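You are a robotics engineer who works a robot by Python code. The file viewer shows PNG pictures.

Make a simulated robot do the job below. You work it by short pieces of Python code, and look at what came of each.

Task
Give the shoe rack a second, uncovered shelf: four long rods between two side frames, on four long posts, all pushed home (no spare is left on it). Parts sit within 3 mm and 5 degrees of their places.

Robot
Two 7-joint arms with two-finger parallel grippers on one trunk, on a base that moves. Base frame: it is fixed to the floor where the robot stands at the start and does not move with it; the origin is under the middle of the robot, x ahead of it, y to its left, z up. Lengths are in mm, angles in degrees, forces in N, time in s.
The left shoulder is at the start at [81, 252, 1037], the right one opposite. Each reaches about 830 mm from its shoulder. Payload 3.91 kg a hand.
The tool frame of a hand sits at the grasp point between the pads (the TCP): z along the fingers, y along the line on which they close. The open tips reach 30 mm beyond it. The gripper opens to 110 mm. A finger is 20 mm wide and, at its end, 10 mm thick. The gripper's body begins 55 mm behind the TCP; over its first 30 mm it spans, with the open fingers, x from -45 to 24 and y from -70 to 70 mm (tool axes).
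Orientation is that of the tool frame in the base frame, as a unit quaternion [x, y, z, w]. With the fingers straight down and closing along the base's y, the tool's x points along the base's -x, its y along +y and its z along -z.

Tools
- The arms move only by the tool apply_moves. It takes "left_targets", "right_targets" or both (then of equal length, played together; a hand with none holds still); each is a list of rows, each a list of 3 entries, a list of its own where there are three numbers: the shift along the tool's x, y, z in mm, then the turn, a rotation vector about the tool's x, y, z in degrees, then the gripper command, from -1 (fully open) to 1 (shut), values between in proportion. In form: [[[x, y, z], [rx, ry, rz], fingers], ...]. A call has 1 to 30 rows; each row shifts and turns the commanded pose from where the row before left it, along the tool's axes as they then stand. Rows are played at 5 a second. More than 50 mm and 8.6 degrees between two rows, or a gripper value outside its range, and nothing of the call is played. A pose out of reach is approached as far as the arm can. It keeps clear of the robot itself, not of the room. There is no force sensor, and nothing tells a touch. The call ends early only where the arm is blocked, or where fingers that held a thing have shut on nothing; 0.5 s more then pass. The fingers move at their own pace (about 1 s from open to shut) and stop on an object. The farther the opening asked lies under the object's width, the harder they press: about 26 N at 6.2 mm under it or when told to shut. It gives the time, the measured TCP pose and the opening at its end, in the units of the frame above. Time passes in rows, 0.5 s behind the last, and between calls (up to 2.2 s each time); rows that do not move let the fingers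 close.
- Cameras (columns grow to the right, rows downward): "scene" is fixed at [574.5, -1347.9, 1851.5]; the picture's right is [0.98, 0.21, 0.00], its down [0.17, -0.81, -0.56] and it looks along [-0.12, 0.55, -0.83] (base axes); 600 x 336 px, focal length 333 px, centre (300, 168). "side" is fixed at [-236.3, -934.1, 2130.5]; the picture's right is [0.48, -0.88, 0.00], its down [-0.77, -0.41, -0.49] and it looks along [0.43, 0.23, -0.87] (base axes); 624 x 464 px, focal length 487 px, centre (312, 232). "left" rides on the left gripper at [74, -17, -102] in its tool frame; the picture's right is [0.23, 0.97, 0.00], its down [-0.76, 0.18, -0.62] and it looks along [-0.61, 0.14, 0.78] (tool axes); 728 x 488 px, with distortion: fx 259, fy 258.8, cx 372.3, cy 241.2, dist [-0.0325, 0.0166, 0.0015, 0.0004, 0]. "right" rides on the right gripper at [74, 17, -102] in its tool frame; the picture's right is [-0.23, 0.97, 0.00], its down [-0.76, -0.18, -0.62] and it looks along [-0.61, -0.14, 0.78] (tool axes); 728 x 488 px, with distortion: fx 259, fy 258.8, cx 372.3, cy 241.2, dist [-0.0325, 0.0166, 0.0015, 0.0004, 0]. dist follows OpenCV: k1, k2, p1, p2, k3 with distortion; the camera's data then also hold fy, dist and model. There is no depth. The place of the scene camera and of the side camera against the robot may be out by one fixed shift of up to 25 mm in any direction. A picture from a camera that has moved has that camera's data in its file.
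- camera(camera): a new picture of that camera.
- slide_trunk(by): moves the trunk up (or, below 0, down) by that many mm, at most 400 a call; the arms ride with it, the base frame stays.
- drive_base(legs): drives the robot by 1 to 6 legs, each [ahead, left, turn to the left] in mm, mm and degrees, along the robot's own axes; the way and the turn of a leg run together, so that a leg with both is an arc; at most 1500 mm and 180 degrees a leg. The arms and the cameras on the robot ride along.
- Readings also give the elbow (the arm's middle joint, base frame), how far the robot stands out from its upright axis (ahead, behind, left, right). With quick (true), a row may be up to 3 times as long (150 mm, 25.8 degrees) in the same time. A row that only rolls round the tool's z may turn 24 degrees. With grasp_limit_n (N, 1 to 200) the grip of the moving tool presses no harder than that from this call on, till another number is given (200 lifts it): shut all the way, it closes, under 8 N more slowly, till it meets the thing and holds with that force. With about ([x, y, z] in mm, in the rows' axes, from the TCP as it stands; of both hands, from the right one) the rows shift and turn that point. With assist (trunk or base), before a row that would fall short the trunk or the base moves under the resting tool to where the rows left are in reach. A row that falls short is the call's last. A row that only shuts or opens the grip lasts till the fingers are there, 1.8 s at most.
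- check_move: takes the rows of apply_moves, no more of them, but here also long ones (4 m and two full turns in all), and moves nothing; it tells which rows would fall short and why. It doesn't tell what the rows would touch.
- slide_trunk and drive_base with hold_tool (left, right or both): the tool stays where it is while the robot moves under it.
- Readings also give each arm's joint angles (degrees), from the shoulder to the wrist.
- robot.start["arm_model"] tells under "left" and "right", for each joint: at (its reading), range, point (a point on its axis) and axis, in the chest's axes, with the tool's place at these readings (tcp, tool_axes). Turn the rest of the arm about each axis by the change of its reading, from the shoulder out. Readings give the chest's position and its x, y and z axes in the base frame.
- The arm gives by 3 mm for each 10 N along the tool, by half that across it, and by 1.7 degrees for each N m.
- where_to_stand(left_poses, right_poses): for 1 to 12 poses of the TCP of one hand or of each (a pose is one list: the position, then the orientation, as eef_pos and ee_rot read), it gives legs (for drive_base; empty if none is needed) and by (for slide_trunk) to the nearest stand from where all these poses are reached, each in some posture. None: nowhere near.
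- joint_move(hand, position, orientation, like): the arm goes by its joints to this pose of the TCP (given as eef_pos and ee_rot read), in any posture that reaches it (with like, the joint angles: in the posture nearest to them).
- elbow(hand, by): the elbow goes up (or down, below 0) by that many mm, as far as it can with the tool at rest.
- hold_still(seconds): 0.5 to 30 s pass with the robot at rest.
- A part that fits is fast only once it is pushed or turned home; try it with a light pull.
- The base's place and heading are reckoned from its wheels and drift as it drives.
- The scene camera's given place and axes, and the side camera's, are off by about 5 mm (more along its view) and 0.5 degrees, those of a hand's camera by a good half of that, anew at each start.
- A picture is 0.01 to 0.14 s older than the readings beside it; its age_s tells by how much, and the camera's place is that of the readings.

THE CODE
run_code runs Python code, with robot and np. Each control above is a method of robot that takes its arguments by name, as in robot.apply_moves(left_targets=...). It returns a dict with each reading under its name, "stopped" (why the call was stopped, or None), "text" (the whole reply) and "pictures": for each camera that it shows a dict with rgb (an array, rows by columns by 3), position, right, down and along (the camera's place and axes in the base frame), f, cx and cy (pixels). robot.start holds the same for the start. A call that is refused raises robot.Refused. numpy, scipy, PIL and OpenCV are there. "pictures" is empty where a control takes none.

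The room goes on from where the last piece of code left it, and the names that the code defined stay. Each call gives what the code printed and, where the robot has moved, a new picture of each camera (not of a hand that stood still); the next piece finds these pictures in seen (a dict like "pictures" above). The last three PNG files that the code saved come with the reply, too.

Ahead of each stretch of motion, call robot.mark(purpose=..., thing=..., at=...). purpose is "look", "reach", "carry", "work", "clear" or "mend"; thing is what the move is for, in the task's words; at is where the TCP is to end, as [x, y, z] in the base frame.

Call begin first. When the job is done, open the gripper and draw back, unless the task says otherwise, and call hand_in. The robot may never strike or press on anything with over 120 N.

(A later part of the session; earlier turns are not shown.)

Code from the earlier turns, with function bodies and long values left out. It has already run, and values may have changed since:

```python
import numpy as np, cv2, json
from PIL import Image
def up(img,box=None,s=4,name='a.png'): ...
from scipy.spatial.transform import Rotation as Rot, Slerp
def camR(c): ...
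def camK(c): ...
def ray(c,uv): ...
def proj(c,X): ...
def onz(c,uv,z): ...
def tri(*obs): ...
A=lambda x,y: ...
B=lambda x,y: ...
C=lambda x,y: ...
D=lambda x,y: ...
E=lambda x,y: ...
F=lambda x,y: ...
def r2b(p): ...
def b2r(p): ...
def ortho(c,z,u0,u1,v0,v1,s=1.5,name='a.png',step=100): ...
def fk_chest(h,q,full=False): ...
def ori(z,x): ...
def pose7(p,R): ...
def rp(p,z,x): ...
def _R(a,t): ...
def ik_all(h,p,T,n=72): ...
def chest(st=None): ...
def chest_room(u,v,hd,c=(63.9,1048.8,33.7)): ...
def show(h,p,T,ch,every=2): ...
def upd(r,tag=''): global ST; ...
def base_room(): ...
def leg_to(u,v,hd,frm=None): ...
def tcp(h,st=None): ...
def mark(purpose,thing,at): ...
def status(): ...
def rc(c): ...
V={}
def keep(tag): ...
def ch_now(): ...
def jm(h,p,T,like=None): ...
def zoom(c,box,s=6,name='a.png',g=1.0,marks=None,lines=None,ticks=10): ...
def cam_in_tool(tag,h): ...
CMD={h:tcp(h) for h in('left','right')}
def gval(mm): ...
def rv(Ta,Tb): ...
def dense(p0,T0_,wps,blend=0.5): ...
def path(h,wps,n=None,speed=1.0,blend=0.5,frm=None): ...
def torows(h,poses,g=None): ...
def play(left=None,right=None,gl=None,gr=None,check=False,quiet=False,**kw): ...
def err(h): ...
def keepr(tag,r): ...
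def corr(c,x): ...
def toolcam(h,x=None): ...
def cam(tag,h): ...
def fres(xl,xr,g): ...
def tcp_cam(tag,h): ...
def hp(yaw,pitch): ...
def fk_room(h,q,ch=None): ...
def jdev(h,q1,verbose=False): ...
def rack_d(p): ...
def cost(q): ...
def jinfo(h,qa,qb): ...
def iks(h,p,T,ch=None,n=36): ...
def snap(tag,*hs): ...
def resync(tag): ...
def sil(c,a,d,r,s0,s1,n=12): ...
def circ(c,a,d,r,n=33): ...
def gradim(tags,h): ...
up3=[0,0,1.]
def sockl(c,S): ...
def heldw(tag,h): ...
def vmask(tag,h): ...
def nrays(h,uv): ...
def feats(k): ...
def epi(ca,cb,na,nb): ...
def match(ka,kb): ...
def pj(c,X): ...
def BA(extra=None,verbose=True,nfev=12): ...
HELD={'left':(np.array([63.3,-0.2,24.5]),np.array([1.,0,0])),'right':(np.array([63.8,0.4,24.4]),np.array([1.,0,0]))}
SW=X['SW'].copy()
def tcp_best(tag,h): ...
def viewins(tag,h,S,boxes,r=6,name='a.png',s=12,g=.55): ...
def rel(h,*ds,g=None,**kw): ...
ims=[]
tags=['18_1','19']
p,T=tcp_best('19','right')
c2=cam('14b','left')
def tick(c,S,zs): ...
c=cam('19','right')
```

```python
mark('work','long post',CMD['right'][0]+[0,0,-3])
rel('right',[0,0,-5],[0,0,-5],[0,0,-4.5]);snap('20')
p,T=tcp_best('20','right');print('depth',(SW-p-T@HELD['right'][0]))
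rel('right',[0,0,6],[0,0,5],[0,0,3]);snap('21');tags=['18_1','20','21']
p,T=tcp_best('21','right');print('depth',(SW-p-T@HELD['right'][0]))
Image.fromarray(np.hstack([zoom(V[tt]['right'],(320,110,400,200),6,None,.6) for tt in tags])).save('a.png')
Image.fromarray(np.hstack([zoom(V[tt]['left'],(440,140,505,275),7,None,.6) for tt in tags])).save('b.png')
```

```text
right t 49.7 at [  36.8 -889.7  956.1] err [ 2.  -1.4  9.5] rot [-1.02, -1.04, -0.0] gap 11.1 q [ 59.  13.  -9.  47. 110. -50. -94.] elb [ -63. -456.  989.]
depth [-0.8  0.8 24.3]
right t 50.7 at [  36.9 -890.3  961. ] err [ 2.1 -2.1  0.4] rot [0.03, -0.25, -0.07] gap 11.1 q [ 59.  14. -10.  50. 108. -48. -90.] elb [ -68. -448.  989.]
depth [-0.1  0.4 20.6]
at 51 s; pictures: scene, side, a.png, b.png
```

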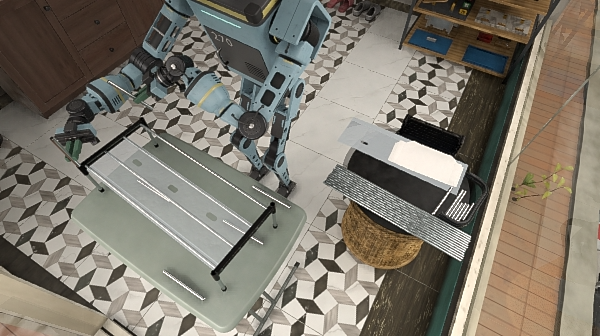

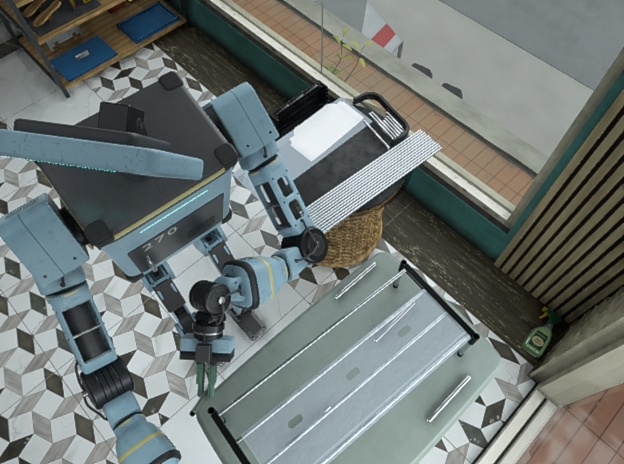

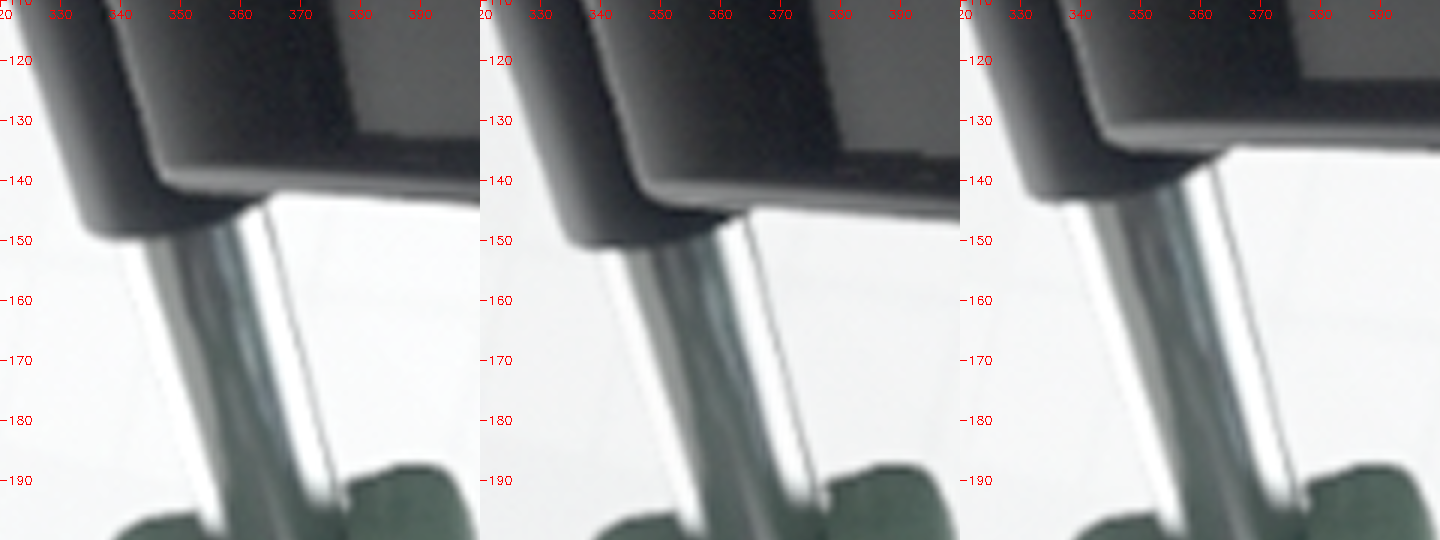

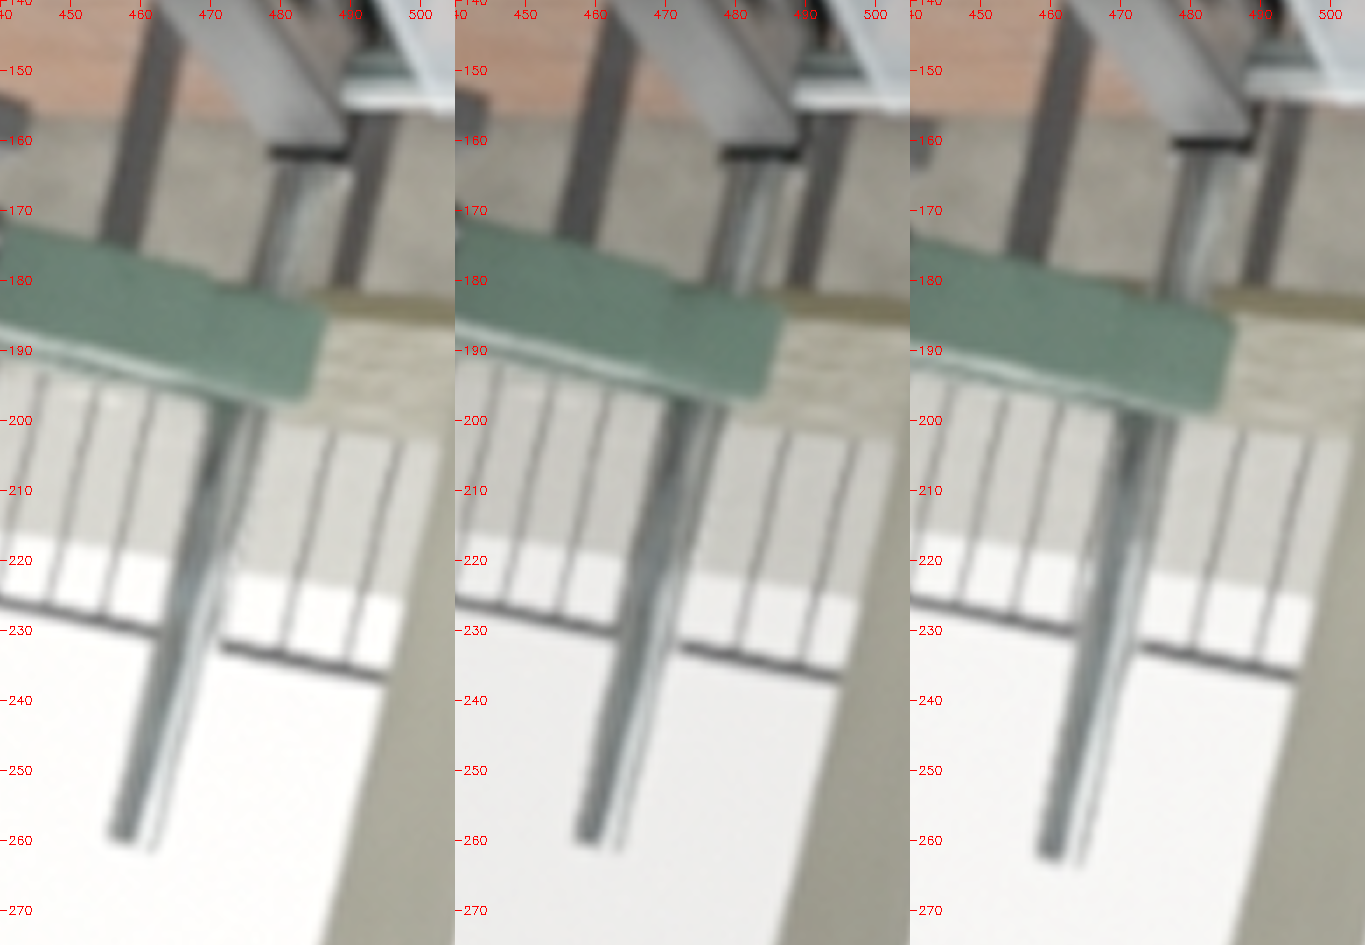

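```python
for t in ('14b','15','16','17_0','17_1','18_0','18_1','19','20','21'): print(t,tcp_cam(t,'left')[0],tcp('left',V[t]['st'])[0],V[t]['st']['chest position'],V[t]['st']['trunk travel left (down, up)'],V[t]['st']['robot x, y, heading'])
mark('work','long post',CMD['right'][0]+[0,0,27])
rel('right',[0,0,5],[0,0,5]);snap('22a')
rel('right',[0,0,6],[0,0,6],[0,0,5]);snap('22')
viewins('22','right',SW,[('right',36),('left',18)])
Image.fromarray(np.hstack([zoom(V[tt]['left'],(440,140,505,290),6,None,.6) for tt in ('15','22a','22')])).save('b.png')
```

```text
14b [ 100.9 -612.9 1029.4] [  99.5 -614.5 1028.3] [164.5, -297.9, 1218.8] [-468.0, 46.0] [172.2, -277.6, -115.5]
15 [ 101.  -612.7 1029.6] [  99.6 -614.3 1028.5] [164.4, -297.8, 1218.8] [-468.0, 46.0] [172.2, -277.5, -115.5]
16 [ 101.2 -613.  1029.4] [  99.7 -614.7 1028.1] [164.2, -298.1, 1218.7] [-468.0, 46.0] [172.2, -277.6, -115.5]
17_0 [ 101.1 -612.8 1029.5] [  99.7 -614.4 1028.3] [164.4, -297.9, 1218.7] [-468.0, 46.0] [172.2, -277.5, -115.5]
17_1 [ 101.2 -612.8 1029.4] [  99.7 -614.4 1028.3] [164.4, -297.9, 1218.7] [-468.0, 46.0] [172.2, -277.5, -115.5]
18_0 [ 101.2 -612.3 1029.7] [  99.8 -613.9 1028.6] [164.8, -296.7, 1218.2] [-468.0, 46.0] [172.2, -277.5, -115.5]
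18_1 [  99.9 -612.6 1028.5] [  99.4 -613.2 1028.4] [164.3, -294.8, 1219.8] [-468.0, 46.0] [172.2, -277.5, -115.5]
19 [ 100.6 -613.3 1029.4] [ 100.6 -613.6 1028.7] [164.4, -297.4, 1219.7] [-468.0, 46.0] [172.2, -277.6, -115.5]
20 [ 101.8 -611.5 1028.9] [ 102.5 -613.3 1028.4] [164.9, -295.7, 1219.3] [-468.0, 46.0] [172.2, -277.5, -115.5]
21 [ 100.3 -613.1 1029.4] [ 100.1 -613.6 1029.7] [165.7, -297.2, 1218.9] [-468.0, 46.0] [172.2, -277.5, -115.5]
right t 51.7 at [  36.6 -889.4  970.1] err [ 1.8 -1.1 -0.5] rot [0.1, -0.35, -0.18] gap 11.1 q [ 59.  16. -13.  52. 110. -47. -88.] elb [ -77. -450.  992.]
right t 52.8 at [  37.6 -891.   987.8] err [ 2.8 -2.7  0.2] rot [0.08, -0.43, -0.23] gap 11.1 q [ 59.  17. -14.  55. 108. -46. -84.] elb [ -82. -449.  991.]
tip-socket [0.6 0.2 4.9] dir [0.004, 0.001, -1.0]
at 53 s; pictures: scene, right, side, a.png, b.png
```

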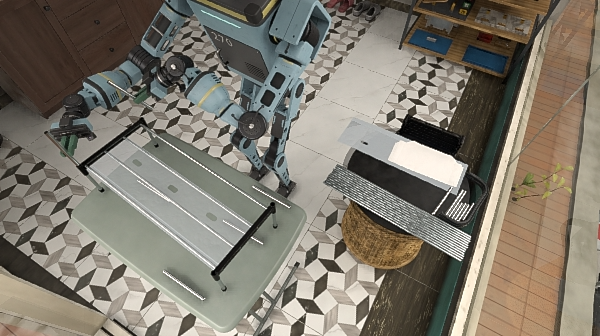

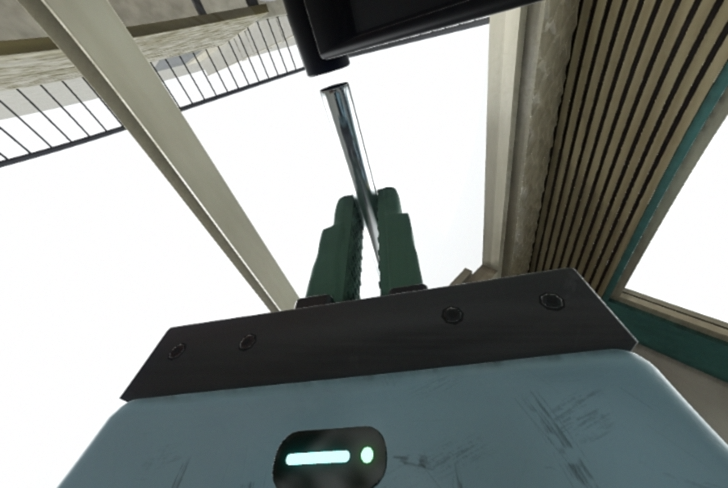

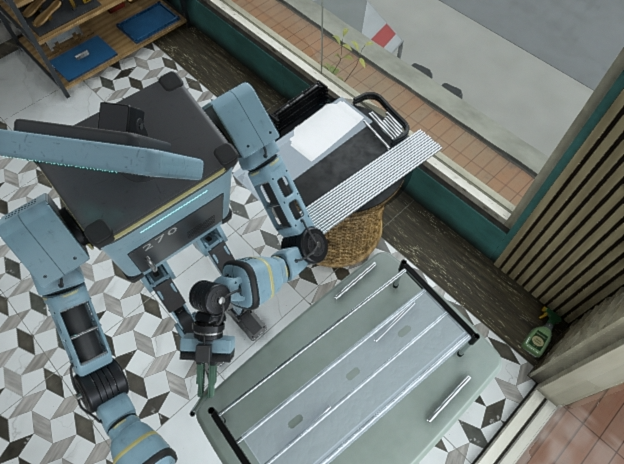

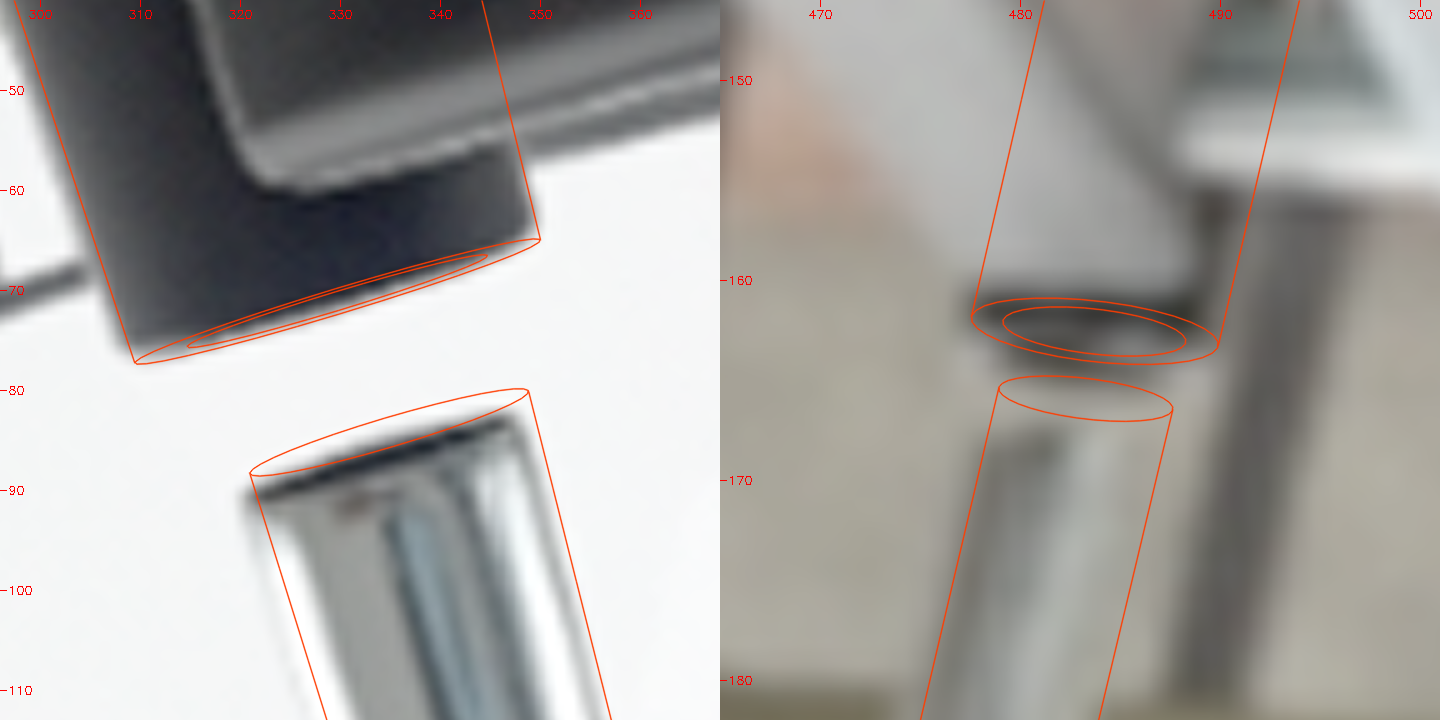

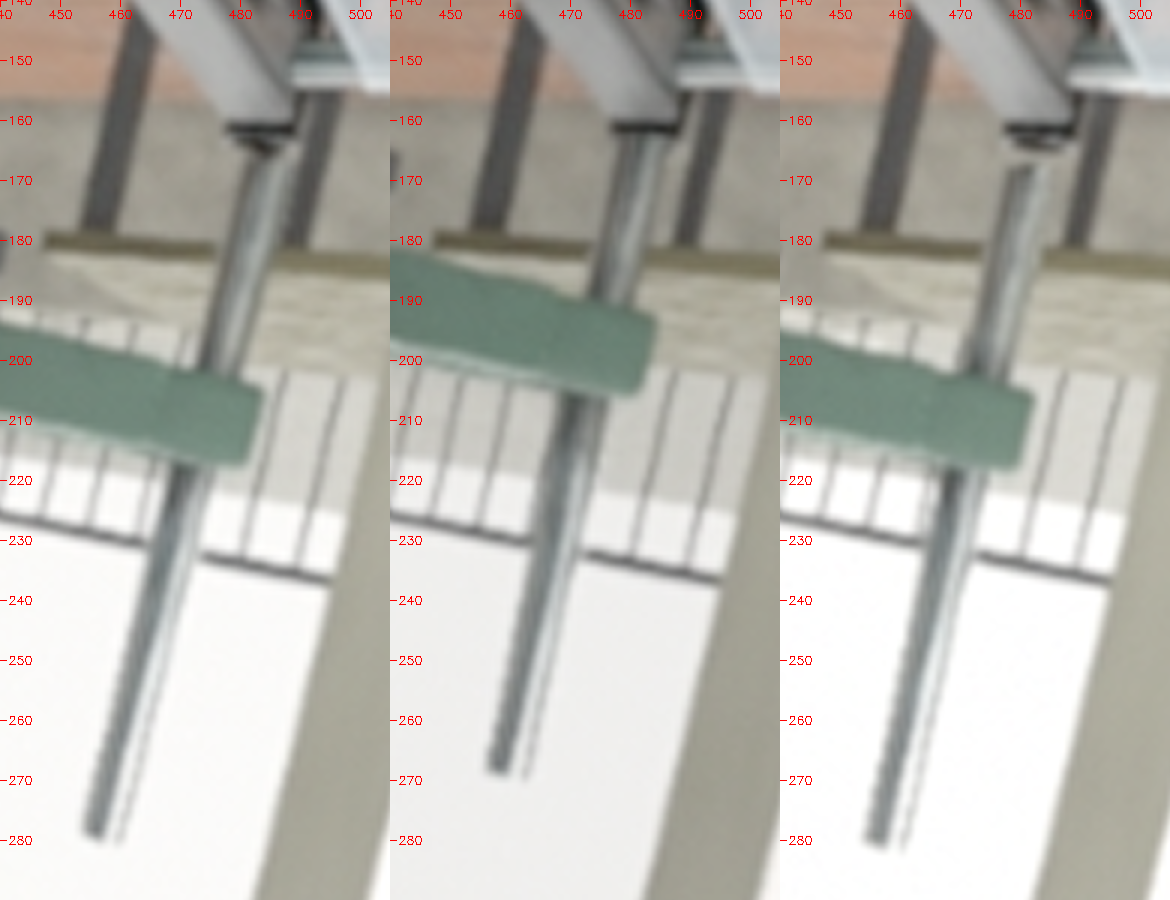

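```python
def gray(t,h): return cv2.cvtColor((255*(V[t][h]['rgb']/255.)**.6).astype(np.uint8),cv2.COLOR_RGB2GRAY).astype(np.float32)
def shift(ta,tb,h,box):
    x0,y0,x1,y1=box;a=gray(ta,h)[y0:y1,x0:x1];b=gray(tb,h)
    W=np.array([[1,0,x0],[0,1,y0]],np.float32)
    try: cc,W=cv2.findTransformECC(a,b,W,cv2.MOTION_TRANSLATION,(3,80,1e-5),None,1)
    except Exception as e: return None
    return np.round(W[:,2].astype(float)-[x0,y0],2).tolist()
for t in ('15','16','17_0','17_1','18_0','18_1','19','20','21','22a','22'):
    print(t,[ (n,shift('14b',t,'left',b)) for n,b in (('NW',(378,28,408,52)),('SWbar',(474,135,500,158)),('foot',(500,36,520,58)),('tbl',(468,40,495,80)),('bg',(560,235,660,275)),('bin',(160,20,230,75)))])
```

```text
15 [('NW', [0.19, 0.01]), ('SWbar', [0.18, -0.12]), ('foot', [0.27, -0.05]), ('tbl', [0.36, -0.01]), ('bg', [0.47, 0.17]), ('bin', [0.44, 0.05])]
16 [('NW', [-0.51, 0.6]), ('SWbar', [-0.12, 0.71]), ('foot', [-0.04, 0.34]), ('tbl', [0.15, 0.37]), ('bg', [0.27, 0.39]), ('bin', [0.4, 0.22])]
17_0 [('NW', [-0.18, 0.32]), ('SWbar', [-0.05, 0.33]), ('foot', [0.08, 0.21]), ('tbl', [0.24, 0.25]), ('bg', [0.35, 0.3]), ('bin', [0.58, 0.04])]
17_1 [('NW', [-0.22, 0.39]), ('SWbar', [-0.09, 0.41]), ('foot', [0.08, 0.23]), ('tbl', [0.22, 0.34]), ('bg', [0.32, 0.28]), ('bin', [0.72, 0.09])]
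18_0 [('NW', [1.84, 1.35]), ('SWbar', [0.89, 0.49]), ('foot', [0.3, 0.13]), ('tbl', [0.38, 0.09]), ('bg', [0.45, 0.14]), ('bin', [1.06, -0.1])]
18_1 [('NW', [1.91, 2.65]), ('SWbar', [0.7, 0.83]), ('foot', [0.19, 0.52]), ('tbl', [0.3, 0.35]), ('bg', [0.38, 0.16]), ('bin', [1.06, -0.05])]
19 [('NW', [-0.3, -0.31]), ('SWbar', [-0.24, -0.17]), ('foot', [0.21, -0.41]), ('tbl', [0.32, -0.15]), ('bg', [0.43, 0.03]), ('bin', [0.83, -0.29])]
20 [('NW', [1.65, 2.58]), ('SWbar', [0.19, 0.81]), ('foot', [0.08, 0.68]), ('tbl', [0.25, 0.36]), ('bg', [0.35, 0.08]), ('bin', [1.12, 0.01])]
21 [('NW', [-0.38, -1.65]), ('SWbar', [-0.25, -0.83]), ('foot', [0.3, -0.68]), ('tbl', [0.42, -0.44]), ('bg', [0.56, -0.15]), ('bin', [0.71, -0.45])]
22a [('NW', [-0.77, -0.05]), ('SWbar', [-0.66, -0.1]), ('foot', [0.21, -0.24]), ('tbl', [0.29, -0.06]), ('bg', [0.42, 0.1]), ('bin', [0.51, -0.15])]
22 [('NW', [0.25, 0.39]), ('SWbar', [-0.15, 0.36]), ('foot', [0.18, 0.13]), ('tbl', [0.28, 0.19]), ('bg', [0.39, 0.23]), ('bin', [0.3, 0.09])]
at 53 s; pictures: none, as the robot has not moved
```

```python
def rotd(v): return Rot.from_rotvec(np.radians(np.array(v,float))).as_matrix()
HELD['right']=(np.array([62.8,0.4,22.9]),np.array([1.,0,-0.023]))
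p,T=CMD['right'];tip=p+T@HELD['right'][0]+[0.7,-1.3,0];Tn=rotd([-1,-.7,0])@T;pn=tip-Tn@HELD['right'][0]
mark('work','long post',pn+[0,0,-32])
play(right=[(pn+[0,0,-z],Tn) for z in (0,2,6,10,14)]);snap('23')
p,T=tcp_best('23','right');lag=p[2]-CMD['right'][0][2];print('depth',(SW-p-T@HELD['right'][0]),lag)
if lag<2.5:
    rel('right',[0,0,-8],[0,0,-8],[0,0,-4],[0,0,-3]);snap('24');p,T=tcp_best('24','right');print('depth',(SW-p-T@HELD['right'][0]))
    lag=p[2]-CMD['right'][0][2]
    rel('right',[0,0,lag],[0,0,3]);snap('25');p,T=tcp_best('25','right');print('depth',(SW-p-T@HELD['right'][0]))
    Image.fromarray(np.hstack([zoom(V[tt]['right'],(320,110,400,200),6,None,.6) for tt in ('20','24','25')])).save('a.png')
```

```text
right t 54.0 at [  37.4 -889.9  980.9] err [ 2.6 -1.4  7.8] rot [-1.19, -0.86, -0.12] gap 11.1 q [ 59.  15. -11.  52. 110. -48. -90.] elb [ -72. -448.  991.]
depth [-0.7  1.8 -1.1] 7.513035151710596
at 54 s; pictures: scene, right, side
```

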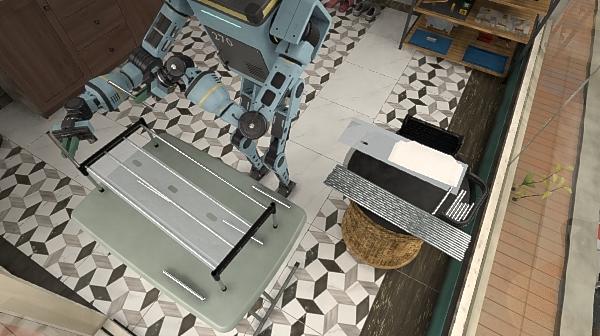

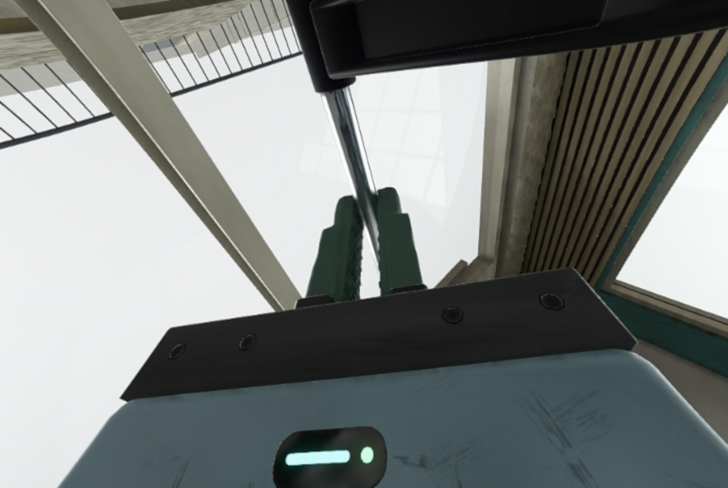

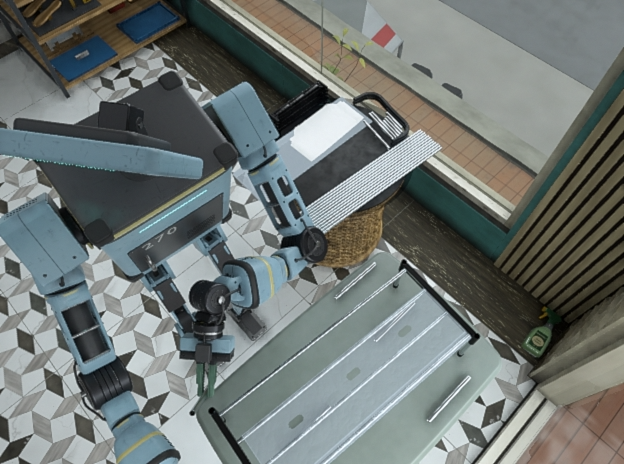

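```python
viewins('23','right',SW,[('right',36),('left',18)])
Image.fromarray(np.hstack([zoom(V[tt]['right'],(305,65,370,125),8,None,.6) for tt in ('16','23')])).save('b.png')
Image.fromarray(np.hstack([zoom(V[tt]['left'],(440,140,505,290),6,None,.6) for tt in ('16','22','23')])).save('c.png')
```

```text
tip-socket [ 0.8 -1.8  0.8] dir [0.009, -0.019, -1.0]
at 54 s; pictures: a.png, b.png, c.png
```

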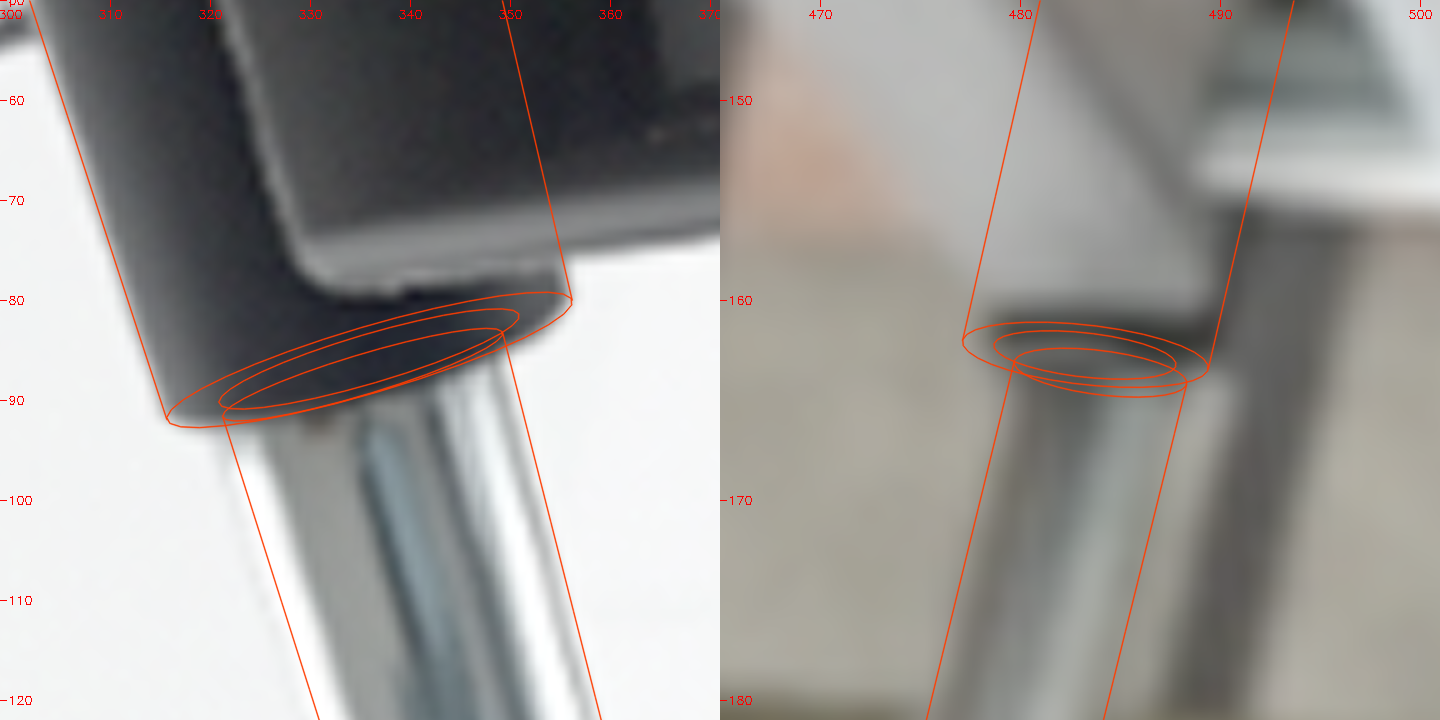

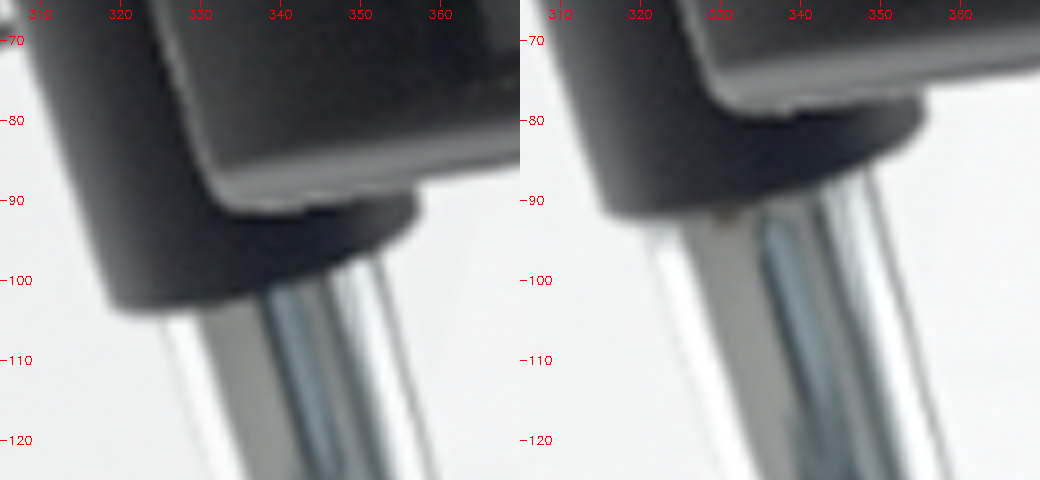

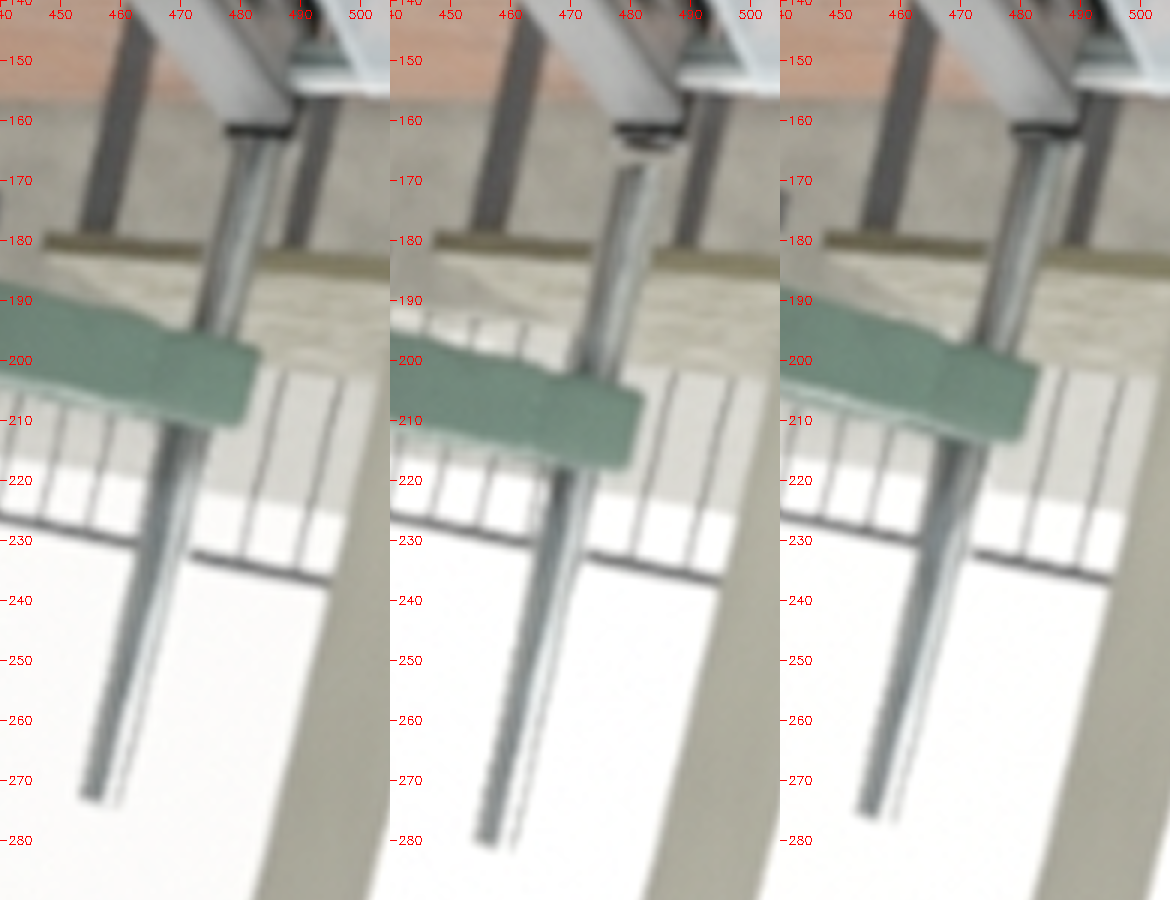

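```python
mark('mend','long post',CMD['right'][0]+[-.7,1.2,-15])
rel('right',[0,0,5],[0,0,4],[-.7,1.2,0.5],[0,0,0],[0,0,-2],[0,0,-3]);snap('24')
p,T=tcp_best('24','right');lag=p[2]-CMD['right'][0][2];print('depth',(SW-p-T@HELD['right'][0]),lag)
Image.fromarray(np.hstack([zoom(V[tt]['right'],(305,65,370,125),8,None,.6) for tt in ('16','23','24')])).save('b.png')
```

```text
right t 55.5 at [  36.  -888.9  981.2] err [ 2.  -1.6  3.6] rot [-0.48, -0.59, 0.07] gap 11.1 q [ 58.  16. -12.  53. 110. -47. -88.] elb [ -74. -450.  986.]
depth [ 1.4 -0.8 -1.6] 3.8329750243194667
at 56 s; pictures: scene, right, side, b.png
```

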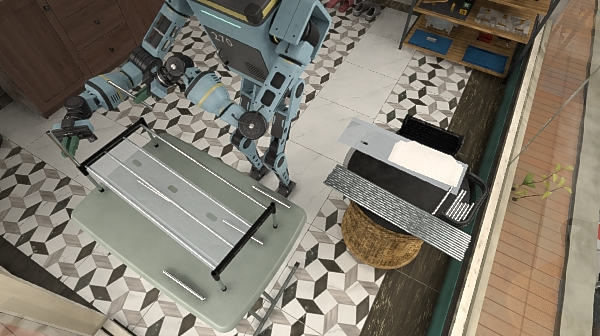

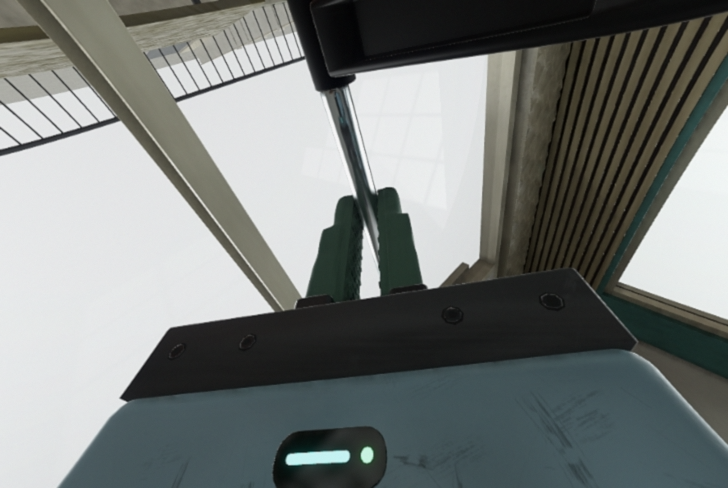

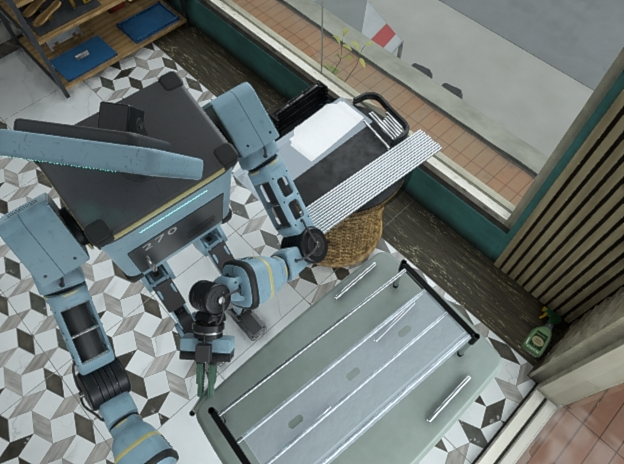

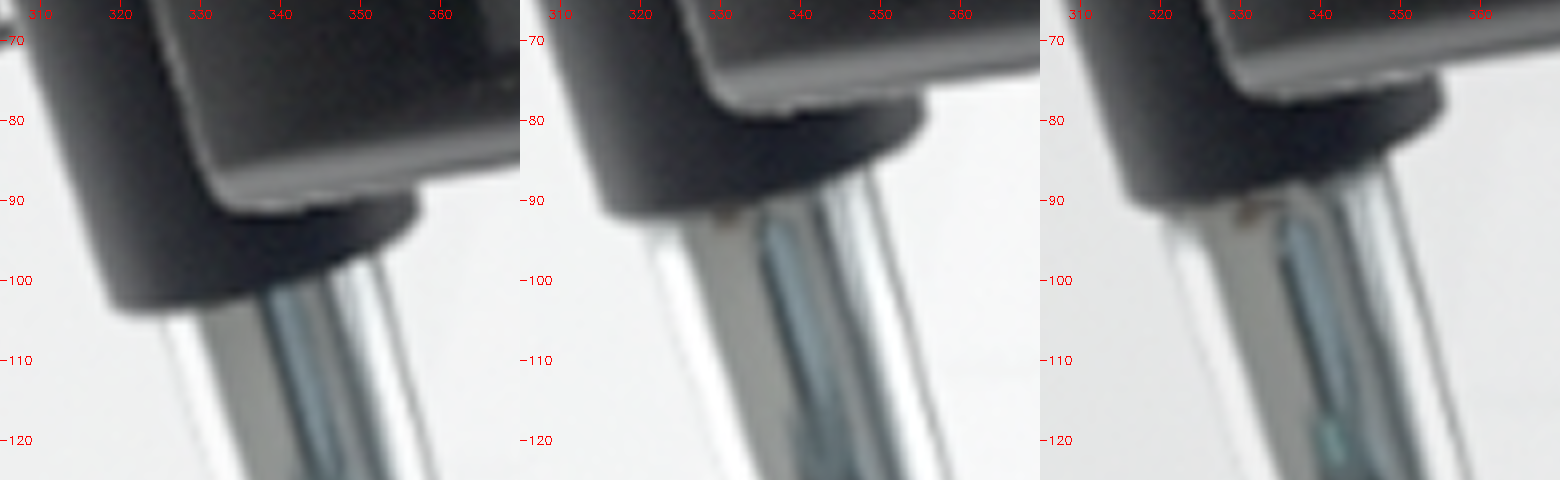

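```python
def wiggle(h,c=(0,0,0),r0=.6,r1=1.6,turns=2,n=7,dz=0,end=True):
    p,T=CMD[h];p=p+np.array(c,float);N=int(turns*n);ps=[(p,T)]
    for i in range(N):
        r=r0+(r1-r0)*i/max(N-1,1);a=2*np.pi*i/n;ps.append((p+[r*np.cos(a),r*np.sin(a),dz*(i+1)/N],T))
    if end: ps.append((p+[0,0,dz],T))
    return ps
play(right=wiggle('right',c=(.9,.4,1.5),r0=.8,r1=1.6,turns=1.5,dz=-1));snap('25')
p,T=tcp_best('25','right');lag=p[2]-CMD['right'][0][2];print('depth',(SW-p-T@HELD['right'][0]),lag)
Image.fromarray(np.hstack([zoom(V[tt]['right'],(305,65,370,125),8,None,.6) for tt in ('16','24','25')])).save('b.png')
```

```text
right t 58.2 at [  36.7 -887.7  981.4] err [ 1.8 -0.8  3.3] rot [-0.58, -0.65, -0.05] gap 11.1 q [ 58.  15. -11.  53. 110. -48. -88.] elb [ -77. -448.  988.]
depth [ 0.7 -0.9 -2. ] 3.630147472684257
at 58 s; pictures: scene, side, b.png
```

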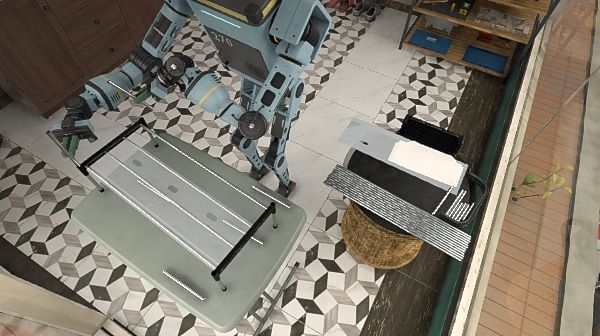

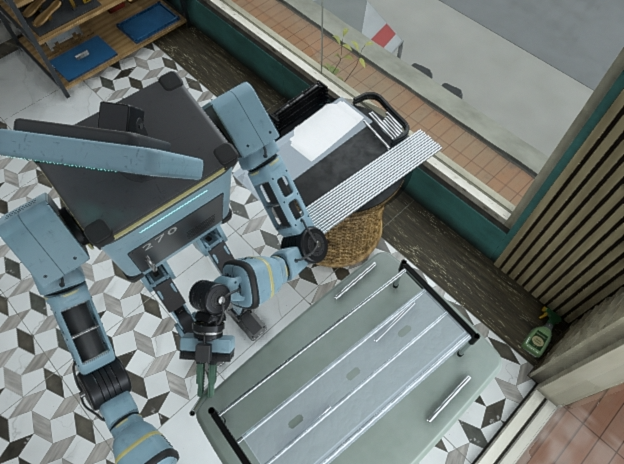

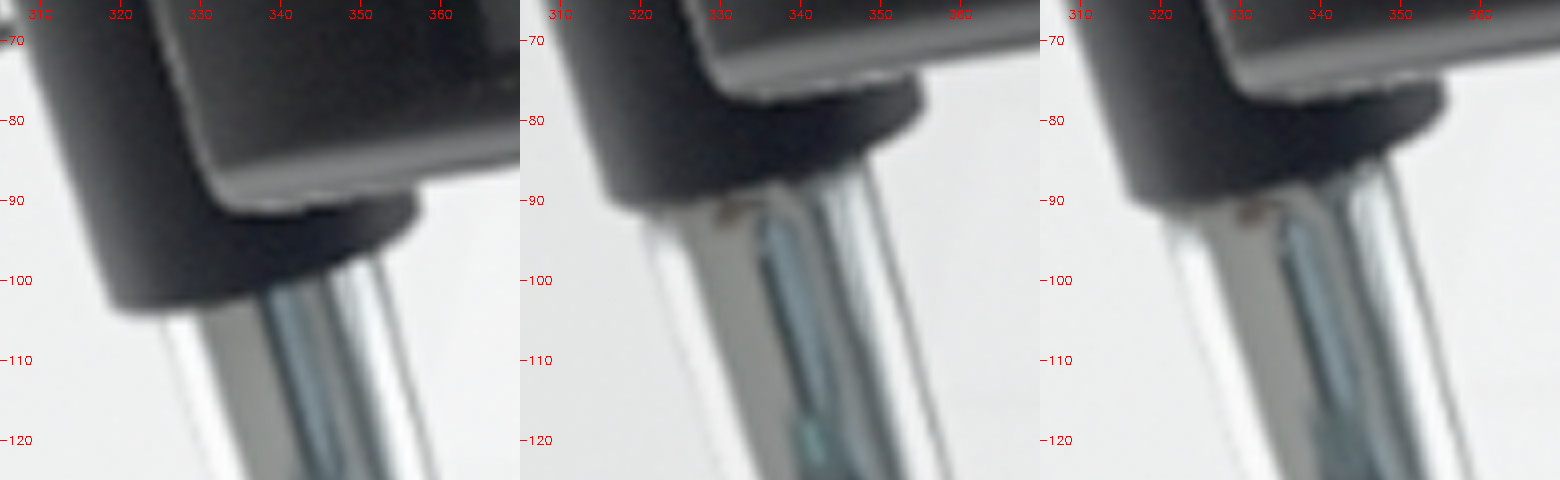

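```python
from scipy.ndimage import map_coordinates, gaussian_filter1d
def lum(c,g=1.0): return ((c['rgb']/255.)**g).mean(2)
def profile(im,line,w=6,step=.1):
    line=np.array(line);t=np.gradient(line,axis=0);t/=np.linalg.norm(t,axis=1)[:,None];n=np.stack([t[:,1],-t[:,0]],1)
    s=np.arange(-w,w+1e-6,step);Q=line[:,None,:]+s[None,:,None]*n[:,None,:]-.5
    return s,map_coordinates(im,[Q[...,1],Q[...,0]],order=1,mode='nearest').mean(0),n.mean(0)
def edge(im,line,w=4):
    s,pr_,n=profile(im,line,w+2);g=np.abs(gaussian_filter1d(pr_,6,order=1));g[np.abs(s)>w]=0;i=g.argmax();return s[i],n,g[i]*10
def tube_in_tool(tag,h,S0,g=1.0):
    "socket top centre in the tool frame from its two sides and rim"
    p,T=tcp_best(tag,h);c=toolcam(h);c['rgb']=V[tag][h]['rgb'];im=lum(c,g);S=T.T@(S0-p);d=T.T@up3
    for it in range(3):
        def curves(S):
            a,b=sil(c,S,d,8.5,-3.2,-.8,8);w=c['position']-S;w-=d*(w@d);w/=np.linalg.norm(w);t=np.cross(d,w)
            sg=1 if (c['position']-S)@d<0 else -1
            an=np.radians(np.r_[np.linspace(-35,35,12)])[:,None]
            return [a,b,pj(c,S+8.3*(sg*np.cos(an)*w+np.sin(an)*t))]
        cv=curves(S);es=[edge(im,l,4 if it==0 else 2) for l in cv]
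        J=np.array([[((l2.mean(0)-l.mean(0))@e[1])/.1 for l,l2,e in zip(cv,curves(S+.1*np.eye(3)[k]),es)] for k in range(3)]).T
        S=S+np.linalg.solve(J,[e[0] for e in es])
    return S,p+T@S
for t in ('15','16','17_0','22a','22','23','24','25'):
    S,Sw=tube_in_tool(t,'right',SW+[0,0,.6]);print(t,np.round(S,2).tolist(),Sw,np.round(tube_in_tool(t,'right',SW+[0,0,.6],2.2)[0],2).tolist())
c=toolcam('right')
for t in ('13','14b','15','16','22','23','24','25'):
    im=lum(V[t]['right']);o=[]
    for x0,x1 in((46,56),(14,26)):
        ls=sil(c,[0,.4,24.4],[1,0,0],6,x0,x1,30)
        for l in ls:
            s,pr_,n=profile(im,l,3);m=np.abs(s)<2.5;o.append(round(float(s[m][gaussian_filter1d(pr_,5,order=2)[m].argmax()]),2))
    print(t,o,n)
```

```text
15 [67.92, -0.17, 19.08] [  52.8 -904.2  918.5] [67.89, 0.1, 17.39]
16 [58.7, 0.63, 22.14] [  53.9 -903.9  918.1] [58.82, 0.92, 20.29]
17_0 [47.23, -1.24, 30.84] [  58.1 -911.4  920.2] [44.36, -4.02, 42.86]
22a [50.24, -1.07, 28.89] [  56.7 -910.7  919.8] [51.66, 0.48, 21.37]
22 [68.95, 0.04, 22.0] [  53.6 -905.7  918.2] [68.94, 0.39, 19.73]
23 [63.21, 1.16, 20.58] [  54.5 -906.1  918.4] [63.25, 1.41, 18.9]
24 [63.44, 1.04, 23.0] [  54.1 -905.4  918.8] [63.34, 1.3, 21.24]
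25 [63.46, 1.12, 22.99] [  54.9 -905.2  919.1] [63.52, 1.39, 21.24]
13 [1.9, 0.8, 1.8, -2.5] [-1.   0.3]
14b [1.4, 1.0, 1.1, 2.4] [-1.   0.3]
15 [1.1, -2.5, 1.0, -2.5] [-1.   0.3]
16 [1.1, -2.5, 1.0, -2.5] [-1.   0.3]
22 [1.5, -2.5, 1.1, -2.5] [-1.   0.3]
23 [1.7, -2.5, 1.1, -2.5] [-1.   0.3]
24 [1.7, -2.5, 1.2, -2.5] [-1.   0.3]
25 [1.5, -2.5, 1.1, -2.5] [-1.   0.3]
at 58 s; pictures: none, as the robot has not moved
```

```python
HELD['right']=(np.array([63.1,0.4,21.4]),np.array([1.,0,-0.047]))
p,T=CMD['right'];tip=p+T@HELD['right'][0]+T[:,2]*3.6+[0,0,5];Tn=rotd([-.8,-.8,0])@T;pn=tip-Tn@HELD['right'][0]
play(right=[(p+[0,0,5],T),(pn,Tn)]);snap('26')
print(tube_in_tool('26','right',SW+[0,0,.6])[0]+[0,-.2,2.3],'post',HELD['right'][0])
viewins('26','right',SW,[('right',36),('left',18)])
```

```text
right t 59.0 at [  38.3 -890.1  981.9] err [ 1.7 -1.5 -0.8] rot [0.01, -0.55, 0.07] gap 11.1 q [ 58.  15. -11.  53. 110. -48. -89.] elb [ -71. -447.  988.]
[64.2 -0.4 20.7] post [63.1  0.4 21.4]
tip-socket [1.1 0.4 2.5] dir [0.0, 0.003, -1.001]
at 59 s; pictures: scene, right, side, a.png
```

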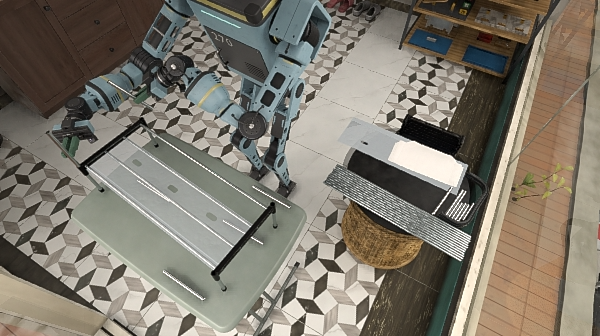

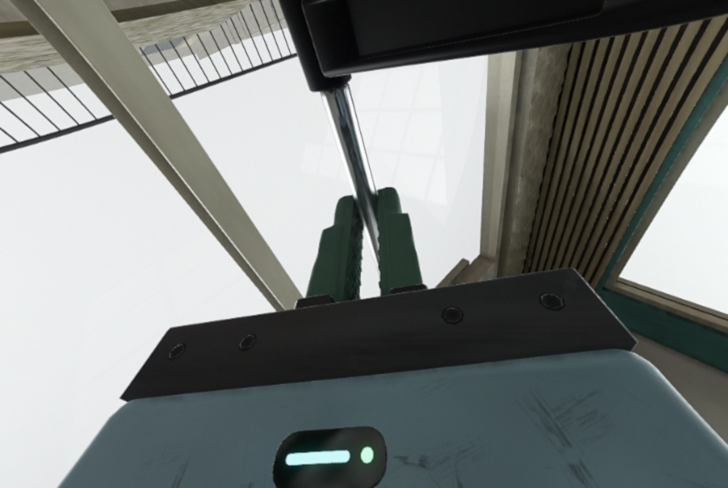

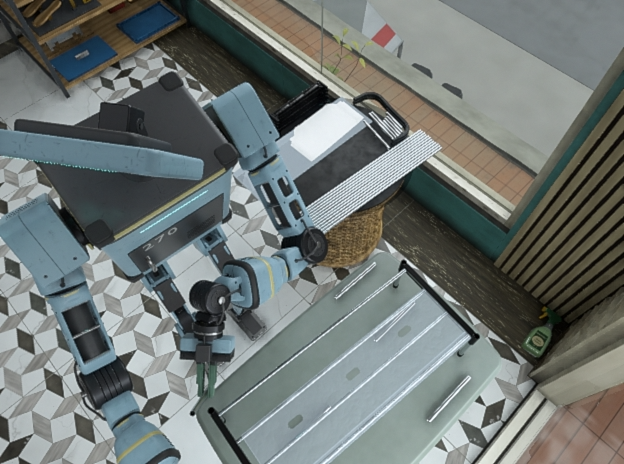

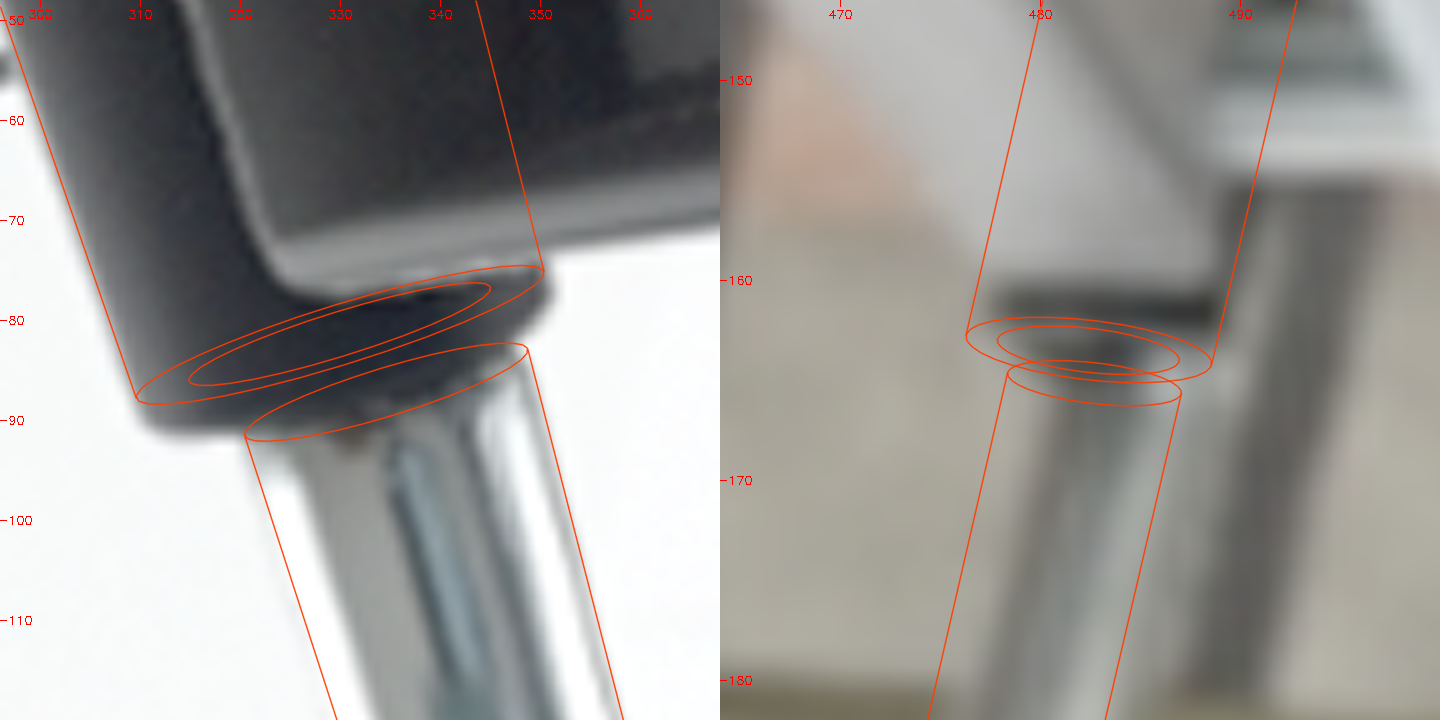

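```python
T=CMD['right'][1]
rel('right',T@[0,-.8,-.5],[0,0,0],[0,0,-2],[0,0,-2]);snap('27')
print(tube_in_tool('27','right',SW+[0,0,.6])[0]+[0,-.2,2.3],'post',HELD['right'][0])
Image.fromarray(np.hstack([zoom(V[tt]['right'],(305,65,370,125),8,None,.6) for tt in ('16','26','27')])).save('b.png')
```

```text
right t 60.3 at [  36.9 -889.9  980. ] err [ 1.2 -1.1  1.3] rot [-0.26, -0.67, -0.22] gap 11.1 q [ 59.  15. -10.  52. 110. -48. -90.] elb [ -71. -449.  988.]
[63.3  1.1 21.8] post [63.1  0.4 21.4]
at 60 s; pictures: scene, side, b.png
```

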